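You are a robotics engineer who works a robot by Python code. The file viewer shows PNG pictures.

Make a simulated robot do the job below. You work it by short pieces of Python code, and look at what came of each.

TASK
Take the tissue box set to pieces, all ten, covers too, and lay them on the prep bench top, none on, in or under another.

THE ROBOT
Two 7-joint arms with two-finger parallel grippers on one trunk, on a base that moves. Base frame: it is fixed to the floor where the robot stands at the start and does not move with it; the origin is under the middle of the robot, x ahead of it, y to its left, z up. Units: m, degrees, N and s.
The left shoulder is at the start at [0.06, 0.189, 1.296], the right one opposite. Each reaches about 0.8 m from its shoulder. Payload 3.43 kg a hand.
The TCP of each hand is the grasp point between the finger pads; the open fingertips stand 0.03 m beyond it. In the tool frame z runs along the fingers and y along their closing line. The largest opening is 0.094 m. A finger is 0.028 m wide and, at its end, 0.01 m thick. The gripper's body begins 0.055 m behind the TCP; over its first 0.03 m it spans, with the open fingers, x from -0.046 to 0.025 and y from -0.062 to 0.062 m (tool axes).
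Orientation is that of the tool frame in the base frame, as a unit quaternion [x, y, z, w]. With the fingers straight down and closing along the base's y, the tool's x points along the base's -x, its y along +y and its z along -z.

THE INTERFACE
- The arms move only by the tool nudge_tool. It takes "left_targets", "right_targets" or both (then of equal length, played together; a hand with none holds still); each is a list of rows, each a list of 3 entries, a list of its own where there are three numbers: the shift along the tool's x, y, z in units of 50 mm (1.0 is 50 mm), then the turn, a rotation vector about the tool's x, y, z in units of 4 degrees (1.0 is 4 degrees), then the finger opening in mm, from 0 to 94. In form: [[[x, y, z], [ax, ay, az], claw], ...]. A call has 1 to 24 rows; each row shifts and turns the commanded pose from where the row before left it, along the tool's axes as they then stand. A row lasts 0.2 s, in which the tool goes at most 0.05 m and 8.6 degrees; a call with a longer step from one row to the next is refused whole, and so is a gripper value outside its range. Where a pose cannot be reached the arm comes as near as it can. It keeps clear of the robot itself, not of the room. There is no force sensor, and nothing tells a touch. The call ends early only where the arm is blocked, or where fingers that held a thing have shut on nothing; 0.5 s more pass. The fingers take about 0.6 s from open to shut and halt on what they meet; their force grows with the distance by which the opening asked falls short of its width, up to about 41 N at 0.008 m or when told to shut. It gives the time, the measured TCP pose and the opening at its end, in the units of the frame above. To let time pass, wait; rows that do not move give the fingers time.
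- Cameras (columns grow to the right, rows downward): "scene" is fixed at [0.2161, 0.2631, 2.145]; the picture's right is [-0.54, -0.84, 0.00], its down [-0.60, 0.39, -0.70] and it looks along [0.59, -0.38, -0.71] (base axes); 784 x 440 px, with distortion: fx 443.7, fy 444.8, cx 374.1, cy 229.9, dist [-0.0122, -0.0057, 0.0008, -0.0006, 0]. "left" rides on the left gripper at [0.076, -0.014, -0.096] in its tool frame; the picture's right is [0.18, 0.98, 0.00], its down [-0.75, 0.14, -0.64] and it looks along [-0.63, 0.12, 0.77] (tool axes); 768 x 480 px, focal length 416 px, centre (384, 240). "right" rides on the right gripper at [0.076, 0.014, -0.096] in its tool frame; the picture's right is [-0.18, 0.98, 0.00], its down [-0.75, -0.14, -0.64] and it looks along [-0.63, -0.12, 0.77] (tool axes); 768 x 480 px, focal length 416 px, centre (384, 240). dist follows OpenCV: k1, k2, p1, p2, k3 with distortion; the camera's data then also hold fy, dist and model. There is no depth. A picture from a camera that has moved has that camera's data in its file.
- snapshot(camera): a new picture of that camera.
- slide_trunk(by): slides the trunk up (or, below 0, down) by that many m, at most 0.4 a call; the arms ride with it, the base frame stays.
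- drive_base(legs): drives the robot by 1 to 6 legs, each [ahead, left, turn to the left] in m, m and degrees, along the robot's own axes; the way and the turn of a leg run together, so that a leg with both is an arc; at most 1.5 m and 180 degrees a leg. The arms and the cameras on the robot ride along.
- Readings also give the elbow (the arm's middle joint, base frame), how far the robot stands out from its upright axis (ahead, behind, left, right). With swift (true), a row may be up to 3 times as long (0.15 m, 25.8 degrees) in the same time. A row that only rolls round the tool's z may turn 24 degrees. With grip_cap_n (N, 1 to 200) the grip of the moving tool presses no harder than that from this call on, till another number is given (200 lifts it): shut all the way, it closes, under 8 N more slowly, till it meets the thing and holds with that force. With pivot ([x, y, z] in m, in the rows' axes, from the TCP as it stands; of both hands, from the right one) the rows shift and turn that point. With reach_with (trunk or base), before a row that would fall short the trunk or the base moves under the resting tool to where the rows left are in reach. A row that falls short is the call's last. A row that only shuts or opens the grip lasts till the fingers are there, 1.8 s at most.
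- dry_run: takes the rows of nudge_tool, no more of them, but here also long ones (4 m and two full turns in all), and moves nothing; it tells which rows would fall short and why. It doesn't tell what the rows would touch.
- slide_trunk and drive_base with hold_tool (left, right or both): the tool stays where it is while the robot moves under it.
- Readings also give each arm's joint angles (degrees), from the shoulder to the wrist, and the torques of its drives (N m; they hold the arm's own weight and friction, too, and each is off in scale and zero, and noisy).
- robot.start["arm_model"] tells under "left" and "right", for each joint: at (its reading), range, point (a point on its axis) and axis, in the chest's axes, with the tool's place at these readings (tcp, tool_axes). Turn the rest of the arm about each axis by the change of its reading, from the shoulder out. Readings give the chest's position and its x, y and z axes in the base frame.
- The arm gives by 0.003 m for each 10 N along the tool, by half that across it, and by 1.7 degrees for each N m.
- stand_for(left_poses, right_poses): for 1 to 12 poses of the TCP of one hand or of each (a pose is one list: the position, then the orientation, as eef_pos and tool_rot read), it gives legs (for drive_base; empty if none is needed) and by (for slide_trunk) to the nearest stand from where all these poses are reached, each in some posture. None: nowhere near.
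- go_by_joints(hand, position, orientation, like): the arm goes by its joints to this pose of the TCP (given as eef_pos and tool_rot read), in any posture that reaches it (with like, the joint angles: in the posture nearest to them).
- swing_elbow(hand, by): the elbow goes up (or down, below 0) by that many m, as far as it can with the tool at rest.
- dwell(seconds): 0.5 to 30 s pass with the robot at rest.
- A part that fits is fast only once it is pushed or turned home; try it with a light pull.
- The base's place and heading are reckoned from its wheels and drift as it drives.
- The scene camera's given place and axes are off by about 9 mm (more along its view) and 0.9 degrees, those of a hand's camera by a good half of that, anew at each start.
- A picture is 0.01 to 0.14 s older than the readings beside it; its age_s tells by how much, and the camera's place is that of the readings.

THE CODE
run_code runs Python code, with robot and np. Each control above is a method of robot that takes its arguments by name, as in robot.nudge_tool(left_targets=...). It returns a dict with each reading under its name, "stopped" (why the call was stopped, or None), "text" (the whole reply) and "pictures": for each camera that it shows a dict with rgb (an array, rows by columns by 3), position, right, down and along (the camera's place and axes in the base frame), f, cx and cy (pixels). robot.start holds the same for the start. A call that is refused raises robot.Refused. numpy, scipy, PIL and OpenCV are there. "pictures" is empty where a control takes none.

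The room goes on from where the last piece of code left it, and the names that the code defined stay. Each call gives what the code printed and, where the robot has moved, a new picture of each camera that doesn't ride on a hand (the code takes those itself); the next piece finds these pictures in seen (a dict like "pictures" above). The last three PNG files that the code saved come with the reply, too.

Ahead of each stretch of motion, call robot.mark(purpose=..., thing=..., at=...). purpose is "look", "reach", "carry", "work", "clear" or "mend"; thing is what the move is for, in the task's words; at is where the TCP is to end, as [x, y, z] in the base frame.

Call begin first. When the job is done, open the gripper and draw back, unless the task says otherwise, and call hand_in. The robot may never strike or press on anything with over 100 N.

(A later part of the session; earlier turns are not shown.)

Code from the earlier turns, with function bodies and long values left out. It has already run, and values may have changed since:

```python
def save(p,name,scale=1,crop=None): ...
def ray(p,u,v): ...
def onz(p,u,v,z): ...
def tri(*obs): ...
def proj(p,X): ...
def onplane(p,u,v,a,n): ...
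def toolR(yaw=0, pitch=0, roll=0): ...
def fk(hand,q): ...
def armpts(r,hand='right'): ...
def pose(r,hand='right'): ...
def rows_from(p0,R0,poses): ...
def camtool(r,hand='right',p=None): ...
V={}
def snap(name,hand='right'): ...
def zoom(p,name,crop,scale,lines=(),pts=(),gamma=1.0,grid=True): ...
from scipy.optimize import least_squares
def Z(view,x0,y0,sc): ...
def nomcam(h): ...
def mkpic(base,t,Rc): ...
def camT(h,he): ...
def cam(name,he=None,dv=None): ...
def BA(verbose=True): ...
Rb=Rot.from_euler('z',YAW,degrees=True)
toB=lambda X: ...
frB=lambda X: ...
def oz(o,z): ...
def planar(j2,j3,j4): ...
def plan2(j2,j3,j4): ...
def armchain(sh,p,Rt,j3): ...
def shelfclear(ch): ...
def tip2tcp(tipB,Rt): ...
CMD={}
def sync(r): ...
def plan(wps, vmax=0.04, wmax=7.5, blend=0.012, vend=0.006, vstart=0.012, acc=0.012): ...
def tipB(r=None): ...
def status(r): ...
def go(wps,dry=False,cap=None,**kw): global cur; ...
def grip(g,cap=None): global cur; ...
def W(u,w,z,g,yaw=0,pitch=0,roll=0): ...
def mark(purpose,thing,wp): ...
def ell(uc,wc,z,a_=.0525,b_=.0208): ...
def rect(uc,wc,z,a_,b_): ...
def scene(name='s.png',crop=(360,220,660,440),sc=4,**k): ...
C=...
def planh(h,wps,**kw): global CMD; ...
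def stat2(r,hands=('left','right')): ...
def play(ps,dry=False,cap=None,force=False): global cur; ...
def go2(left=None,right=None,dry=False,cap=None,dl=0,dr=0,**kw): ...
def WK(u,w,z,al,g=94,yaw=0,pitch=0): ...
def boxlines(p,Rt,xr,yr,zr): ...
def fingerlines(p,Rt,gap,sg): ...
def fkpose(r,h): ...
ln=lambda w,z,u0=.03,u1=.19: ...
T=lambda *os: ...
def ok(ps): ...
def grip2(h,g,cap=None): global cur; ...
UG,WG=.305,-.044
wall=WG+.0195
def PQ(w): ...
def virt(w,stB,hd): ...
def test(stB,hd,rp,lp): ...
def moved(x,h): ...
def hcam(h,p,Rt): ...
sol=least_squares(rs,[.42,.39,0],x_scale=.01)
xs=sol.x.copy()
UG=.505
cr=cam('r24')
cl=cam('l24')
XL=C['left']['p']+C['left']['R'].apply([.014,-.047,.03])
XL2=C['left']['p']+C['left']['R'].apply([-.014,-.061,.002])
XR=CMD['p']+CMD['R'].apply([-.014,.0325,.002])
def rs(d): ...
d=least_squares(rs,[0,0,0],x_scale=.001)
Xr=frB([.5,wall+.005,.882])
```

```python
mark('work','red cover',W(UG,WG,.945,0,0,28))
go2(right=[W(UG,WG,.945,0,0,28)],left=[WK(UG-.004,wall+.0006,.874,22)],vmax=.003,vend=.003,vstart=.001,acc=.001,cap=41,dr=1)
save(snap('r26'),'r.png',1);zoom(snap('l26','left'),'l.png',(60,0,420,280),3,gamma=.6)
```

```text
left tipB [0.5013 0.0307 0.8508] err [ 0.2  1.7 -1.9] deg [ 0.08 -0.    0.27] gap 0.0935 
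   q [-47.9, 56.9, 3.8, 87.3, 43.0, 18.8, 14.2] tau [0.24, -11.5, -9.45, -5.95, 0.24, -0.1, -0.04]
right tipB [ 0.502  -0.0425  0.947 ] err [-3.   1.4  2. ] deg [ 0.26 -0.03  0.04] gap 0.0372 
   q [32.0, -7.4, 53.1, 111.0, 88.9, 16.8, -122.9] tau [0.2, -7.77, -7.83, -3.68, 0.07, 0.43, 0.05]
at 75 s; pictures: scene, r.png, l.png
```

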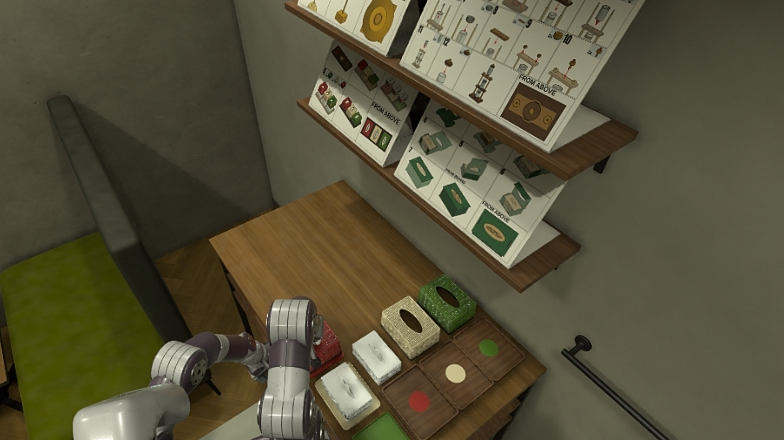

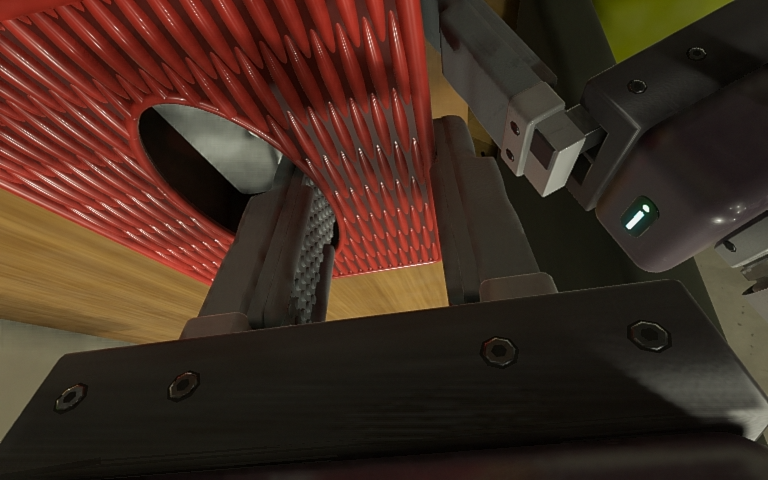

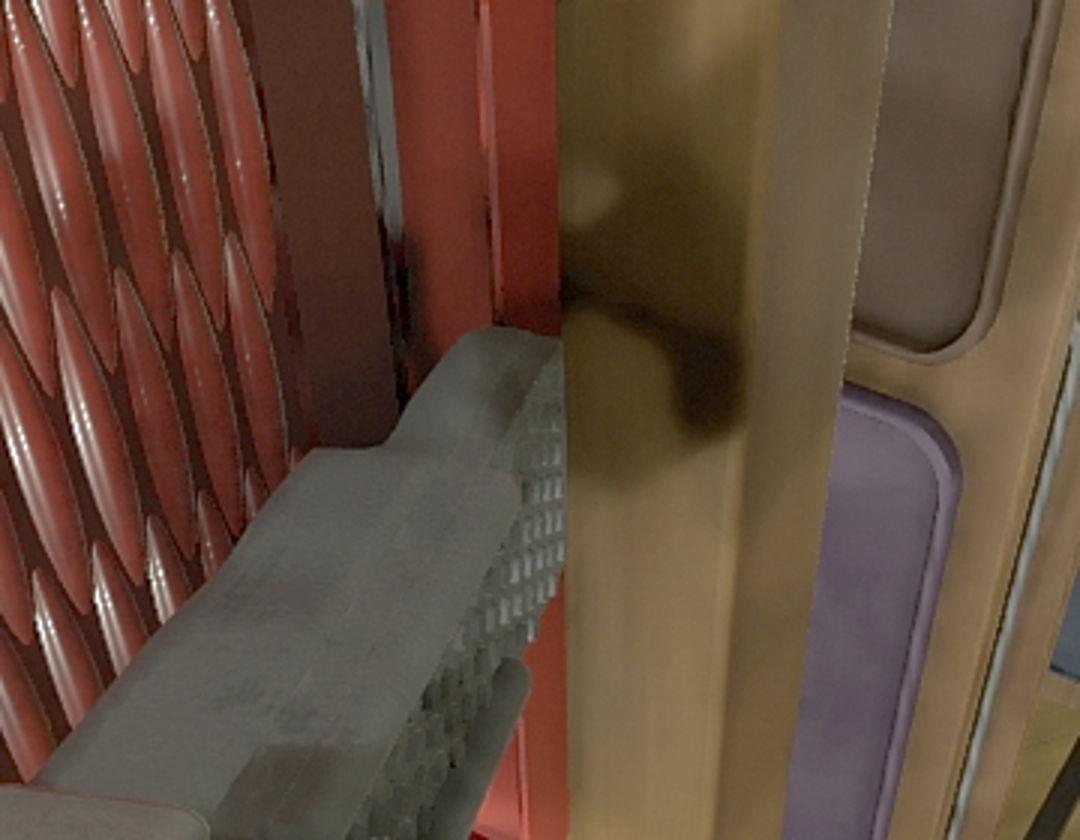

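```python
Rw=[W(UG,WG,1.018,0,0,28),W(.525,-.16,1.018,0,0,28),W(.555,-.331,.96,0,0,28),W(.555,-.331,.922,0,0,28)]
mark('carry','red cover',Rw[-1])
pr=planh('right',Rw,vmax=.042,blend=.009,vend=.003);pl=planh('left',[WK(UG-.004,wall+.015,.91,22),WK(UG,wall+.10,.96,15)])
play(dict(right=pr,left=[(C['left']['p'],C['left']['R'],94)]*4+pl))
save(snap('r27'),'r.png',1);_=scene(crop=(240,220,560,440))
```

```text
right tipB [ 0.5513 -0.3303  0.9232] err [-3.8  0.7  1.2] deg [ 0.14 -0.04  0.02] gap 0.0372 
   q [54.6, 53.2, 8.4, 70.2, 39.3, 40.4, -88.9] tau [-0.41, -18.66, -9.62, -4.91, 0.42, -0.09, -0.01]
left tipB [0.5045 0.1294 0.9459] err [-0.6 -1.2  0.7] deg [ 0.17 -0.1   0.23] gap 0.0935 
   q [-41.4, 37.0, 2.1, 105.8, 23.5, 25.6, 26.8] tau [0.02, -9.2, -8.24, -5.97, 0.19, -0.13, 0.04]
at 78 s; pictures: scene, r.png, s.png
```

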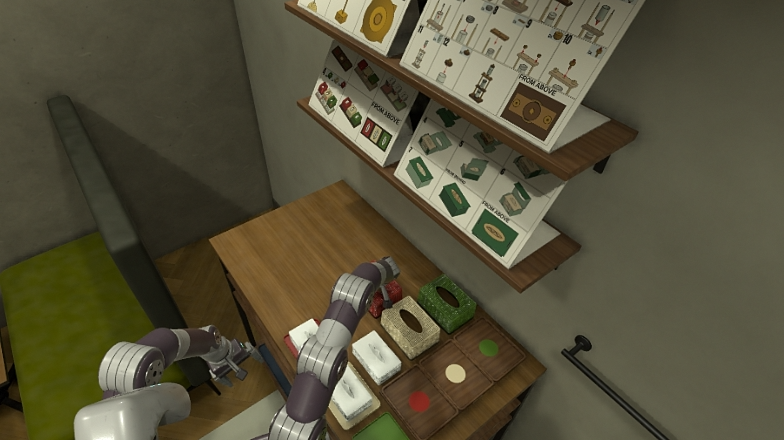

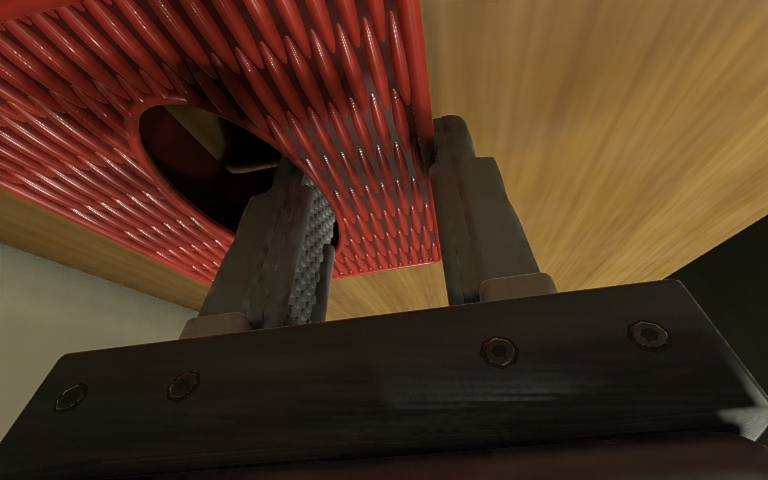

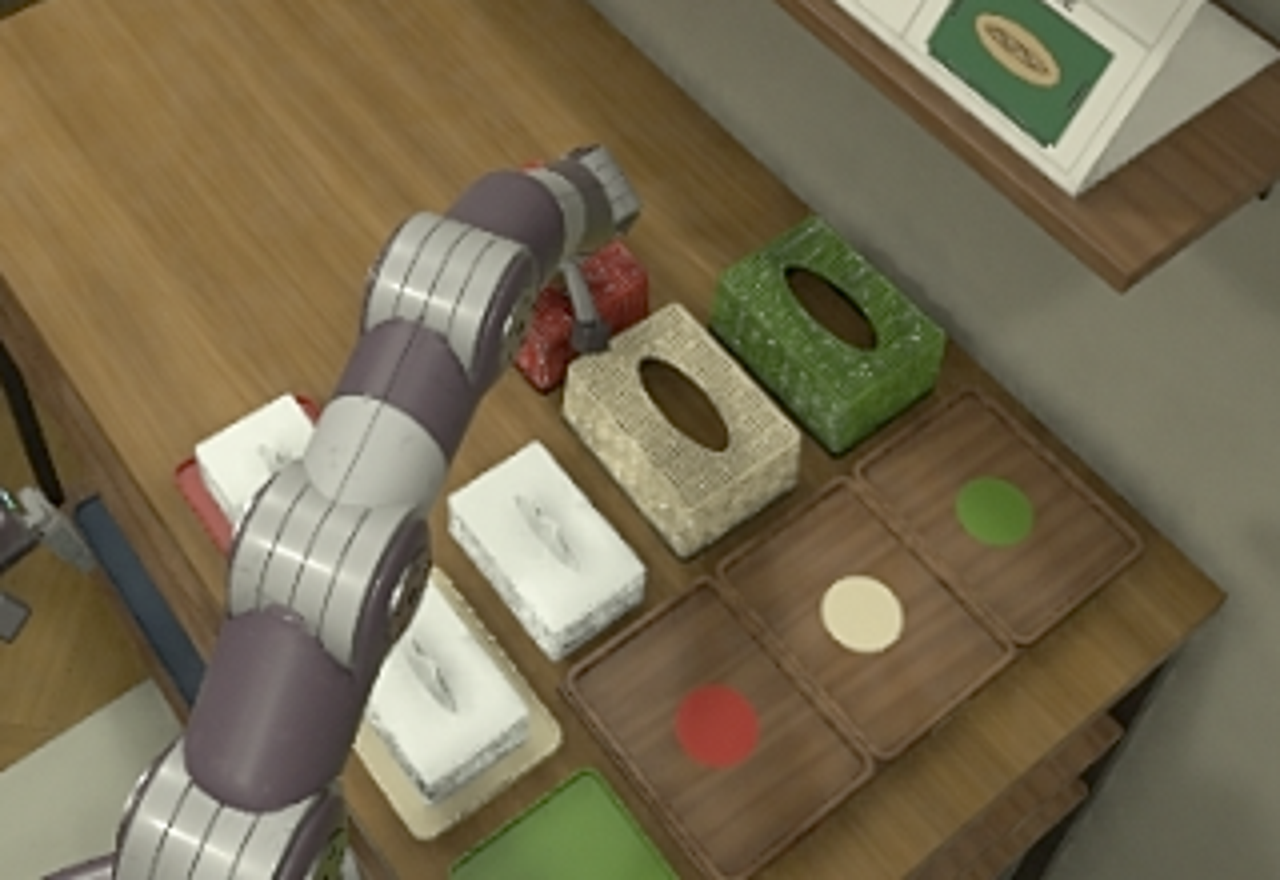

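```python
mark('clear','red cover',W(.54,-.331,.965,46,0,28))
grip2('right',46)
mark('reach','tissue pack of the cream box',W(.30,-.085,.887,94,0,0))
go2(right=[W(.54,-.331,.965,46,0,28),W(.49,-.285,.975,55,0,23),W(.285,-.086,.965,94,0,0)],blend=.008)
save(snap('r28'),'r.png',2)
```

```text
right tipB [ 0.5522 -0.331   0.9242] err [-2.8 -0.1  2.2] deg [ 0.26 -0.03  0.04] gap 0.046 
   q [54.6, 53.4, 8.2, 69.9, 39.0, 40.7, -88.6] tau [-0.31, -17.83, -9.36, -4.68, 0.32, -0.02, 0.01]
right tipB [ 0.2804 -0.0853  0.9674] err [-4.7  0.7  2.4] deg [ 0.12 -0.11  0.06] gap 0.0941 
   q [59.4, -1.4, 22.6, 137.2, 0.7, 21.6, -65.6] tau [-0.64, -5.8, -5.53, -2.97, -0.08, 0.11, 0.05]
at 82 s; pictures: scene, r.png
```

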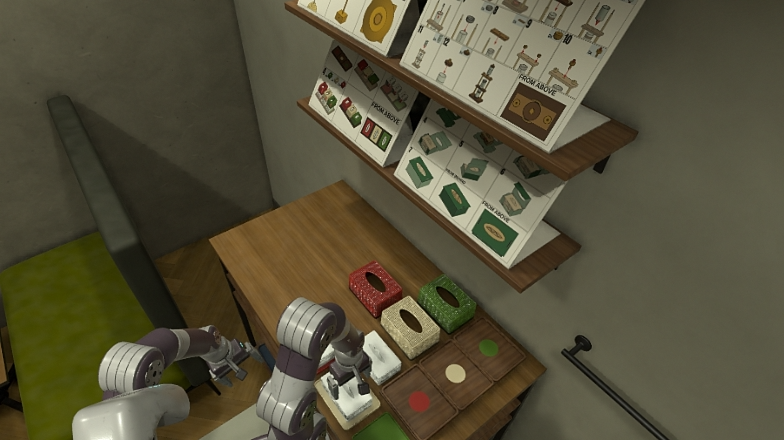

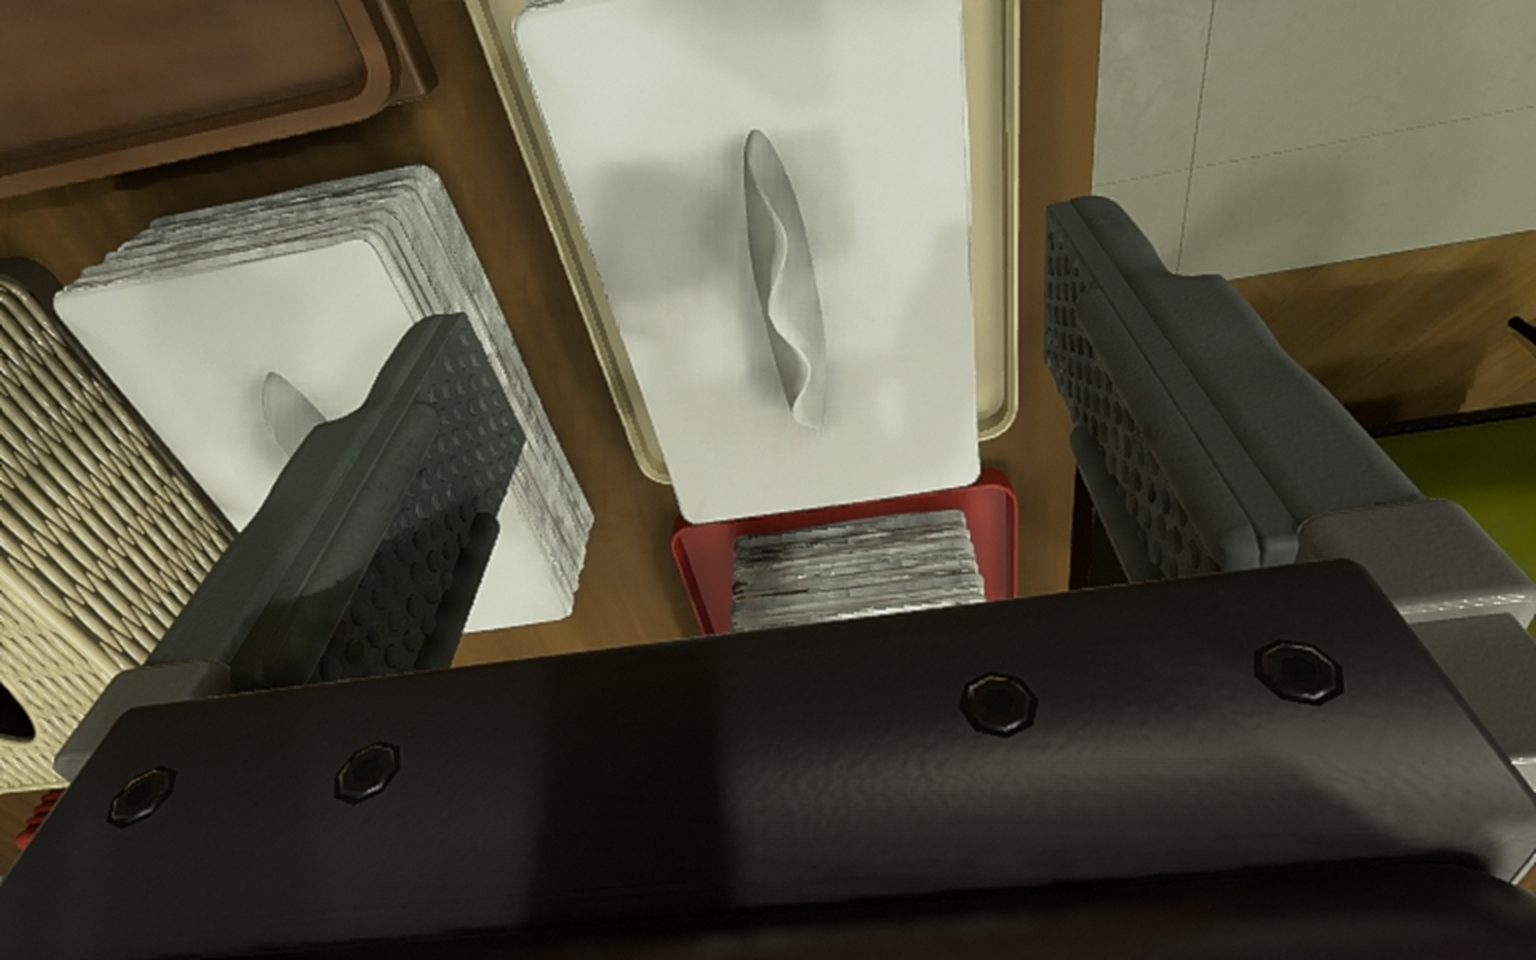

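```python
V['r28']['pose']=(CMD['p']+[0,0,.002],CMD['R']);q=Z('r28',0,0,2)
print([oz(q(*k),.908) for k in [(515,35),(600,285),(678,510),(962,30),(971,250),(980,470),(830,504),(560,6)]])
print('tray corner',oz(q(425,97),.869),'edge',oz(q(1098,50),.86),'red plate',oz(q(675,560),.872),oz(q(1018,520),.872),oz(q(850,505),.872))
```

```text
[array([ 0.2431, -0.1276,  0.908 ]), array([ 0.2976, -0.1282,  0.908 ]), array([ 0.371 , -0.1284,  0.908 ]), array([ 0.2587, -0.0412,  0.908 ]), array([ 0.3052, -0.041 ,  0.908 ]), array([ 0.372 , -0.0408,  0.908 ]), array([ 0.3769, -0.0842,  0.908 ]), array([ 0.2399, -0.1172,  0.908 ])]
tray corner [ 0.258  -0.1674  0.869 ] edge [ 0.2811 -0.0001  0.86  ] red plate [ 0.4259 -0.1475  0.872 ] [ 0.4287 -0.0224  0.872 ] [ 0.4107 -0.0801  0.872 ]
at 82 s; pictures: none, as the robot has not moved
```

```python
go2(right=[W(.303,-.0847,.925,94),W(.305,-.0847,.886,94)],blend=.006)
grip2('right',70,15)
save(snap('r29'),'r.png',1)
```

```text
right tipB [ 0.3034 -0.083   0.8874] err [-1.6  1.6  1.4] deg [0.23 0.01 0.06] gap 0.0941 
   q [54.3, 12.1, 32.8, 130.4, 2.2, 4.7, -62.1] tau [-0.29, -8.88, -5.24, -1.04, 0.03, 0.01, 0.03]
right tipB [ 0.3031 -0.0833  0.8876] err [-1.9  1.2  1.6] deg [0.23 0.01 0.06] gap 0.0877 
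   q [54.4, 12.1, 32.8, 130.3, 2.3, 4.9, -62.3] tau [0.16, -8.75, -5.5, -1.76, -0.03, 0.08, 0.05]
at 84 s; pictures: scene, r.png
```

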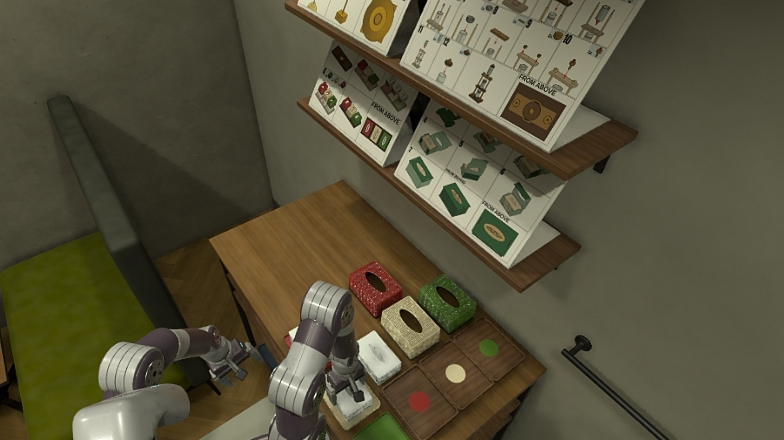

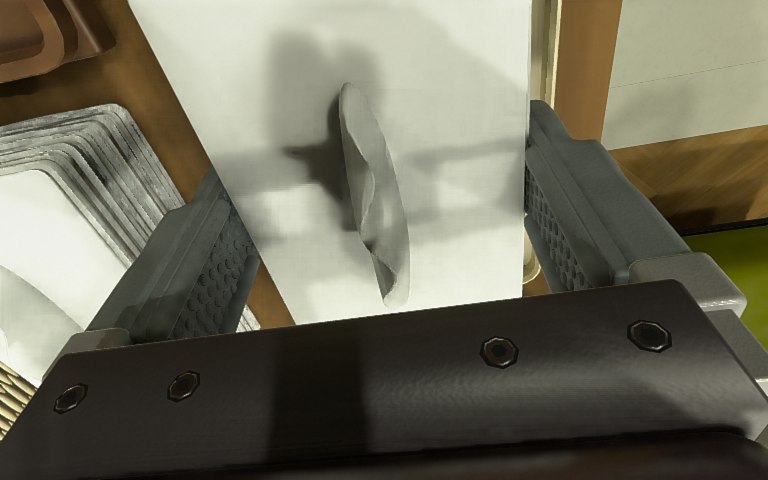

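```python
Rw=[W(.308,-.0847,.972,70),W(.52,-.226,.972,70),W(.523,-.226,.8825,70)]
mark('carry','tissue pack of the cream box',Rw[-1])
go2(right=Rw,vstart=.008,vend=.003,blend=.012)
save(snap('r30'),'r.png',1);_=scene(crop=(240,220,560,440))
```

```text
right tipB [ 0.5214 -0.225   0.8859] err [-1.6  0.9  3.4] deg [0.23 0.01 0.06] gap 0.0877 
   q [39.8, 47.4, 12.5, 79.4, 0.1, 40.7, -45.6] tau [0.53, -14.82, -8.2, -4.01, -0.02, -0.11, -0.01]
at 88 s; pictures: scene, r.png, s.png
```

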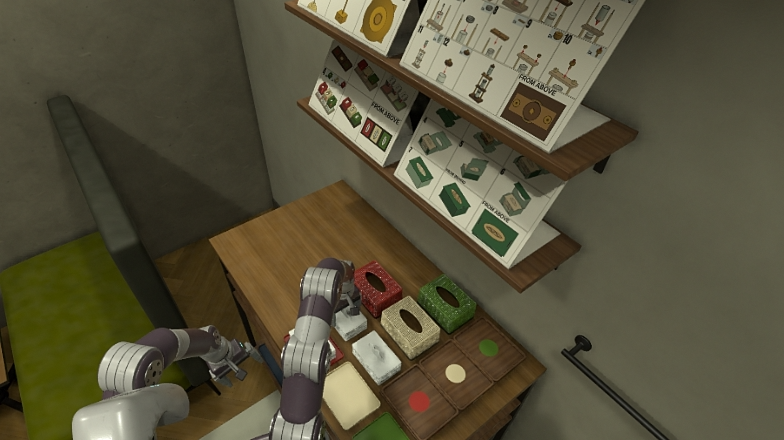

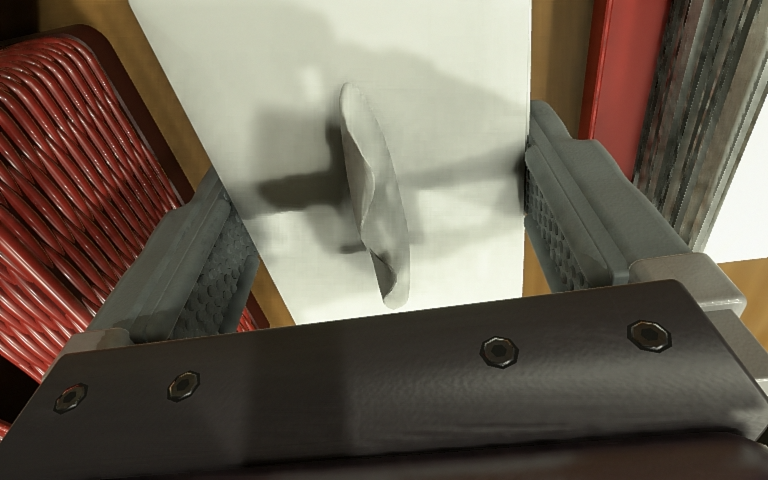

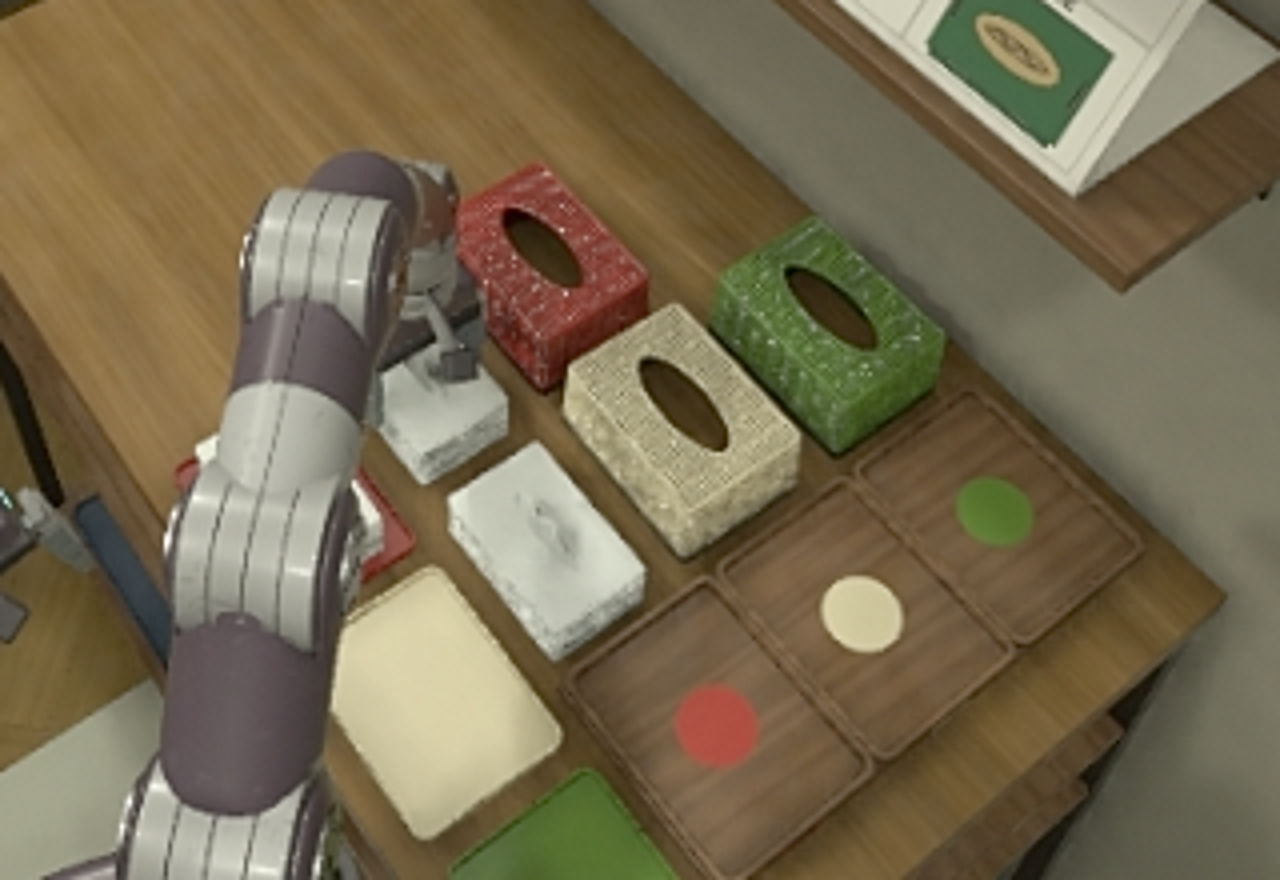

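```python
mark('clear','tissue pack of the cream box',W(.52,-.226,.955,94))
grip2('right',94)
mark('reach','tissue pack of the red box',W(.497,-.085,.887,94,0,10))
go2(right=[W(.52,-.226,.958,94),W(.482,-.086,.958,94,0,10)],blend=.008)
save(snap('r31'),'r.png',2)
```

```text
right tipB [ 0.5216 -0.2238  0.8839] err [-1.4  2.1  1.4] deg [0.34 0.02 0.06] gap 0.0936 
   q [39.8, 47.5, 12.5, 79.4, 0.1, 40.7, -45.6] tau [-0.29, -16.67, -8.48, -3.7, -0.03, 0.03, 0.01]
right tipB [ 0.4789 -0.0847  0.9594] err [-3.2  1.1  1.4] deg [ 0.35 -0.09  0.11] gap 0.0936 
   q [32.8, 12.8, 23.0, 114.9, 17.1, 22.3, -53.8] tau [0.21, -9.76, -7.14, -3.84, 0.09, 0.02, 0.0]
at 91 s; pictures: scene, r.png
```

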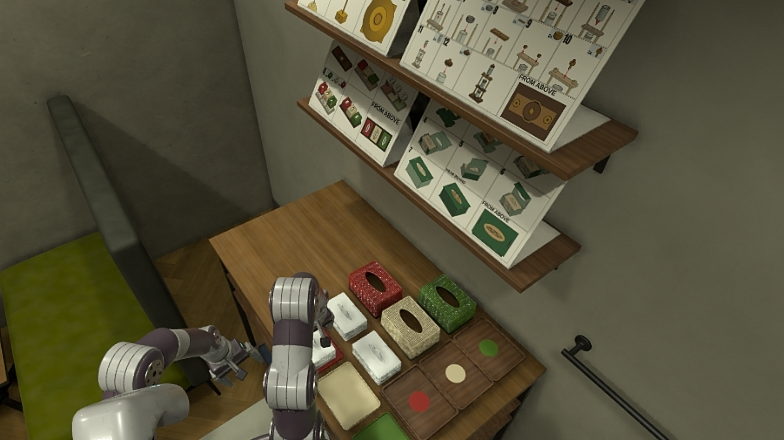

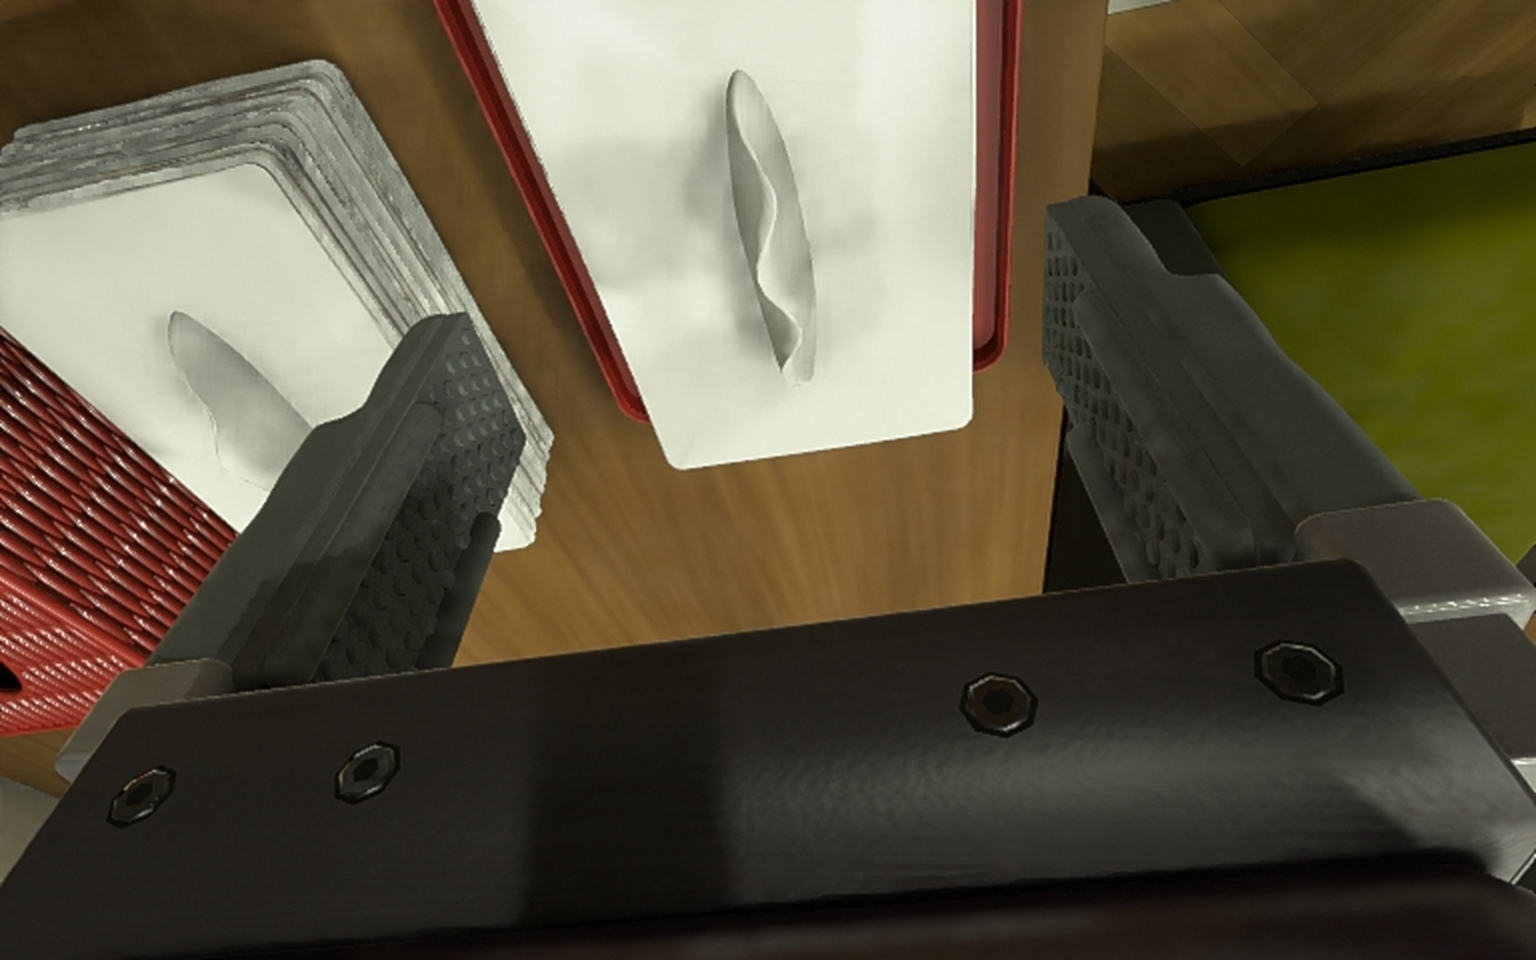

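```python
V['r31']['pose']=(CMD['p']+[0,0,.002],CMD['R']);q=Z('r31',0,0,2)
E=np.array([oz(q(*k),.908) for k in [(480,20),(570,235),(664,450),(974,20),(974,220),(972,410),(820,450)]]);print(E,'plate far',oz(q(985,370),.872))
wc=E[:6,1].mean();uc=E[6,0]-.07;print(uc,wc)
assert abs(wc+.086)<.004 and abs(uc-.5)<.015 and abs(E[0,1]-E[2,1])<.003
go2(right=[W(uc-.012,wc,.925,94,0,10),W(uc-.005,wc,.887,94,0,10)],blend=.006)
grip2('right',70,15)
save(snap('r32'),'r.png',1)
```

```text
[[ 0.4428 -0.1283  0.908 ]
 [ 0.488  -0.1287  0.908 ]
 [ 0.5601 -0.1283  0.908 ]
 [ 0.4604 -0.0408  0.908 ]
 [ 0.5025 -0.0408  0.908 ]
 [ 0.5626 -0.0414  0.908 ]
 [ 0.5698 -0.0846  0.908 ]] plate far [ 0.5833 -0.0307  0.872 ]
0.4997926320789831 -0.08471970832894271
right tipB [ 0.4922 -0.0828  0.8891] err [-2.6  1.7  2.1] deg [ 0.36  0.02 -0.  ] gap 0.0936 
   q [31.3, 21.0, 31.5, 107.8, 28.1, 13.3, -63.9] tau [-0.45, -11.87, -7.11, -3.22, 0.07, -0.09, 0.0]
right tipB [ 0.4924 -0.0828  0.8892] err [-2.5  1.7  2.2] deg [ 0.36 -0.09 -0.  ] gap 0.0878 
   q [31.3, 20.9, 31.6, 107.7, 28.4, 13.3, -64.2] tau [-0.21, -10.72, -6.97, -3.11, 0.11, -0.07, -0.01]
at 93 s; pictures: scene, r.png
```

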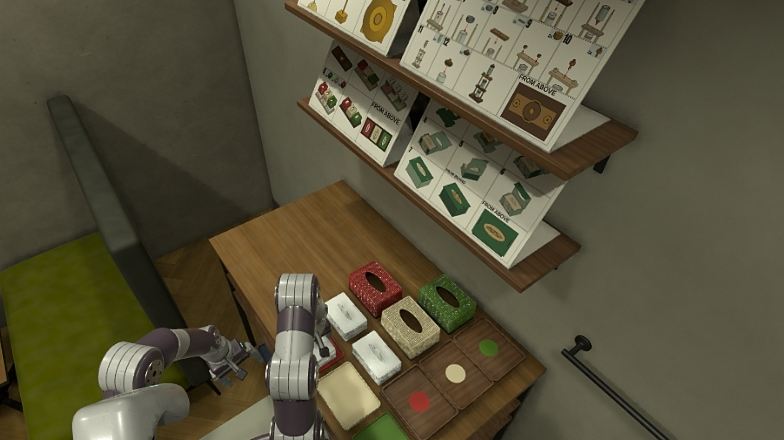

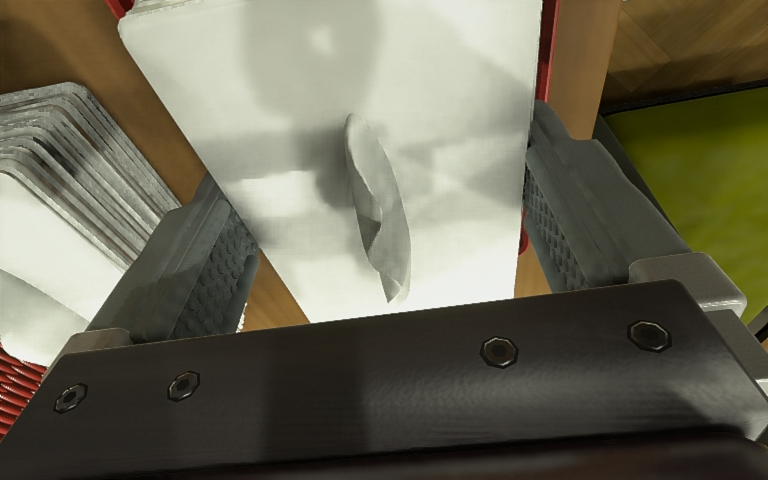

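```python
Rw=[W(uc-.004,wc,.922,70,0,10),W(.683,-.095,.922,70,0,10),W(.685,-.095,.8833,70,0,10)]
print(ok(dict(right=Rw+[W(.672,-.095,.96,94,0,10),W(.60,-.05,1.03,94,0,10)])))
mark('carry','tissue pack of the red box',Rw[-1])
go2(right=Rw,vstart=.008,vend=.003,blend=.008)
save(snap('r33'),'a.png',1)
mark('clear','tissue pack of the red box',W(.60,-.05,1.03,94,0,10))
grip2('right',94)
go2(right=[W(.672,-.095,.96,94,0,10),W(.60,-.05,1.03,94,0,10)],blend=.008)
save(snap('r34'),'r.png',1.5);_=scene(crop=(220,220,560,440))
```

```text
OK
right tipB [ 0.6843 -0.0938  0.8864] err [-0.8  1.1  3.1] deg [ 0.24 -0.1   0.1 ] gap 0.0878 
   q [18.9, 51.8, 11.4, 71.7, 7.3, 36.1, -30.1] tau [-0.1, -17.16, -8.73, -4.19, 0.07, -0.13, 0.04]
right tipB [ 0.6839 -0.0945  0.8859] err [-1.2  0.4  2.6] deg [ 0.25 -0.21  0.1 ] gap 0.0941 
   q [19.0, 51.9, 11.4, 71.7, 7.6, 36.0, -30.3] tau [-0.06, -17.4, -9.27, -4.5, -0.03, -0.13, 0.08]
right tipB [ 0.5979 -0.0501  1.0325] err [-2.2 -0.2  2.5] deg [ 0.14 -0.22 -0.03] gap 0.0941 
   q [18.4, 20.2, 12.8, 96.6, 6.5, 41.3, -28.5] tau [-0.21, -11.88, -8.24, -4.93, 0.02, -0.06, 0.09]
at 98 s; pictures: scene, a.png, r.png, s.png
```

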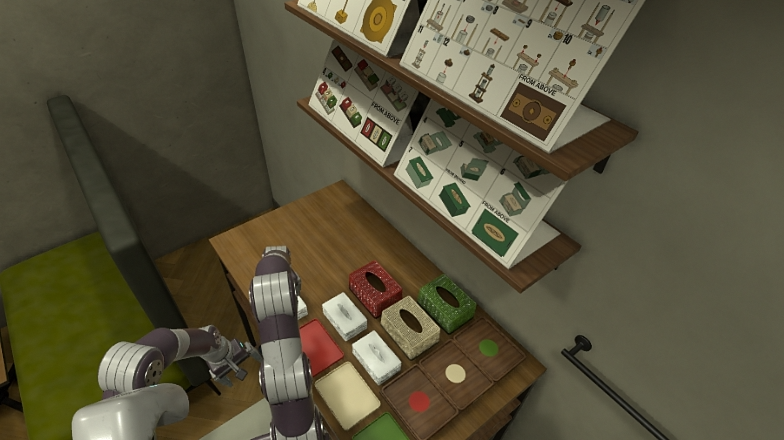

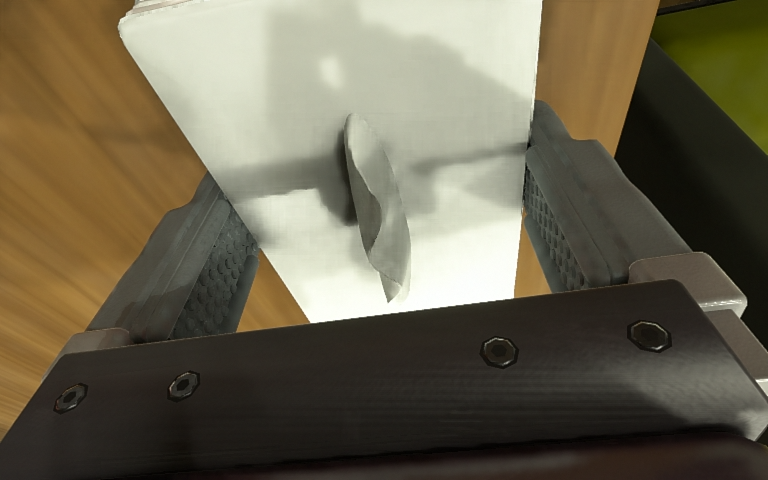

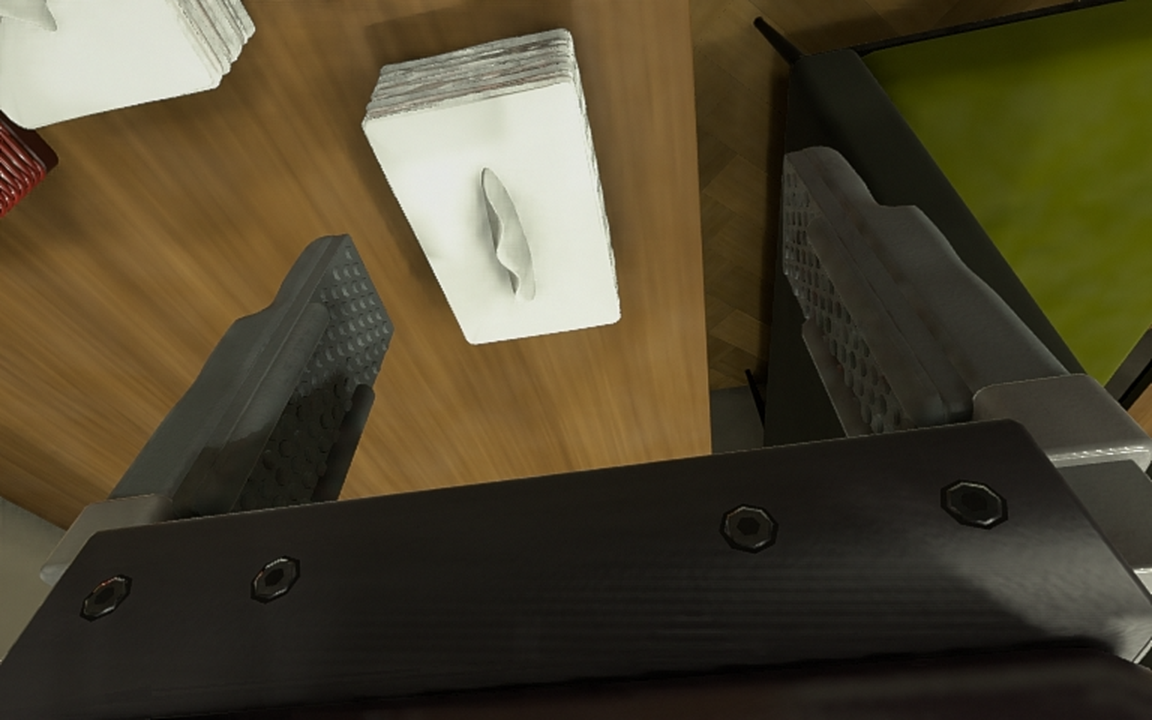

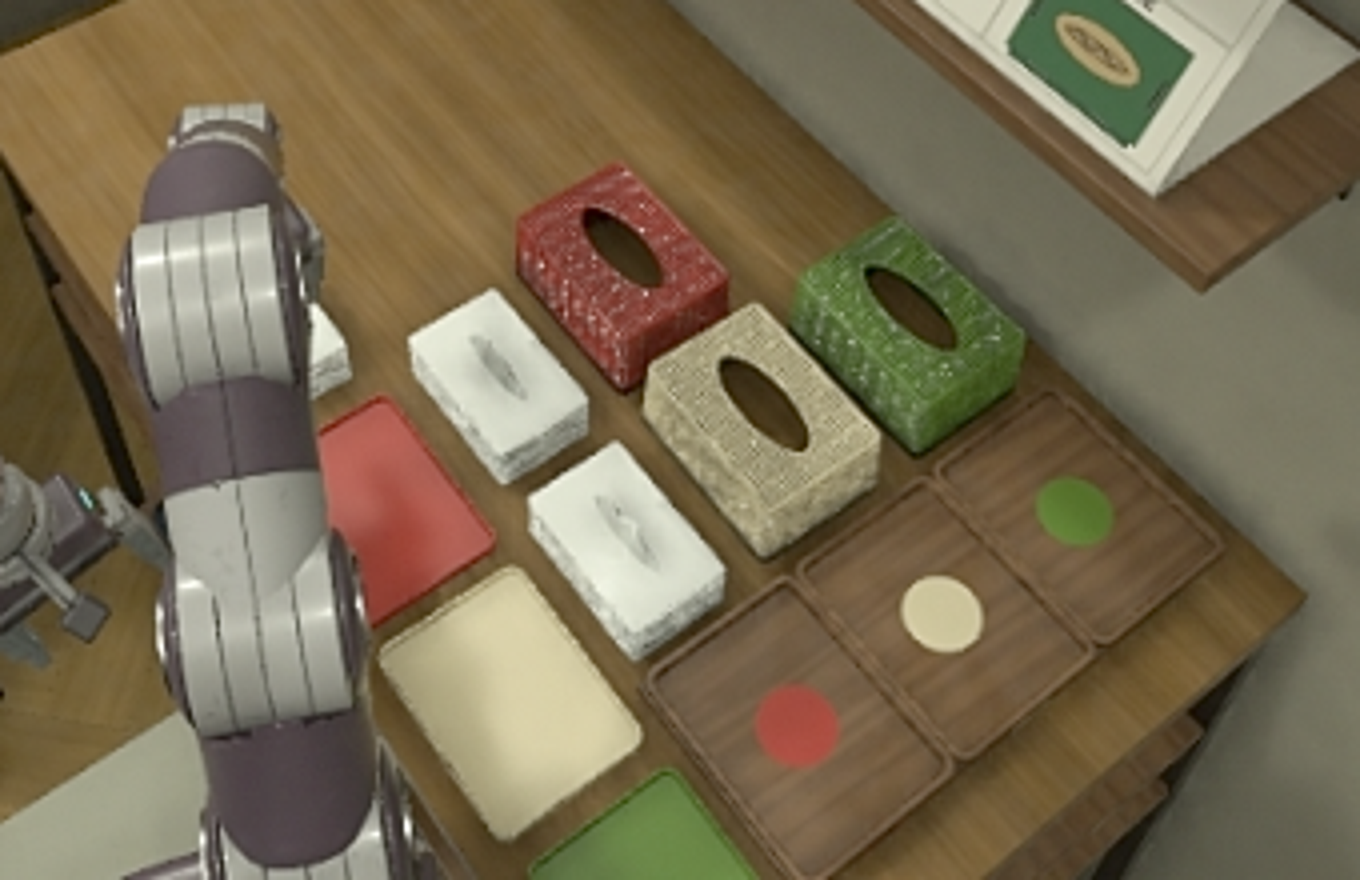

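Request:
hand_in()

```text
Handed in.
```

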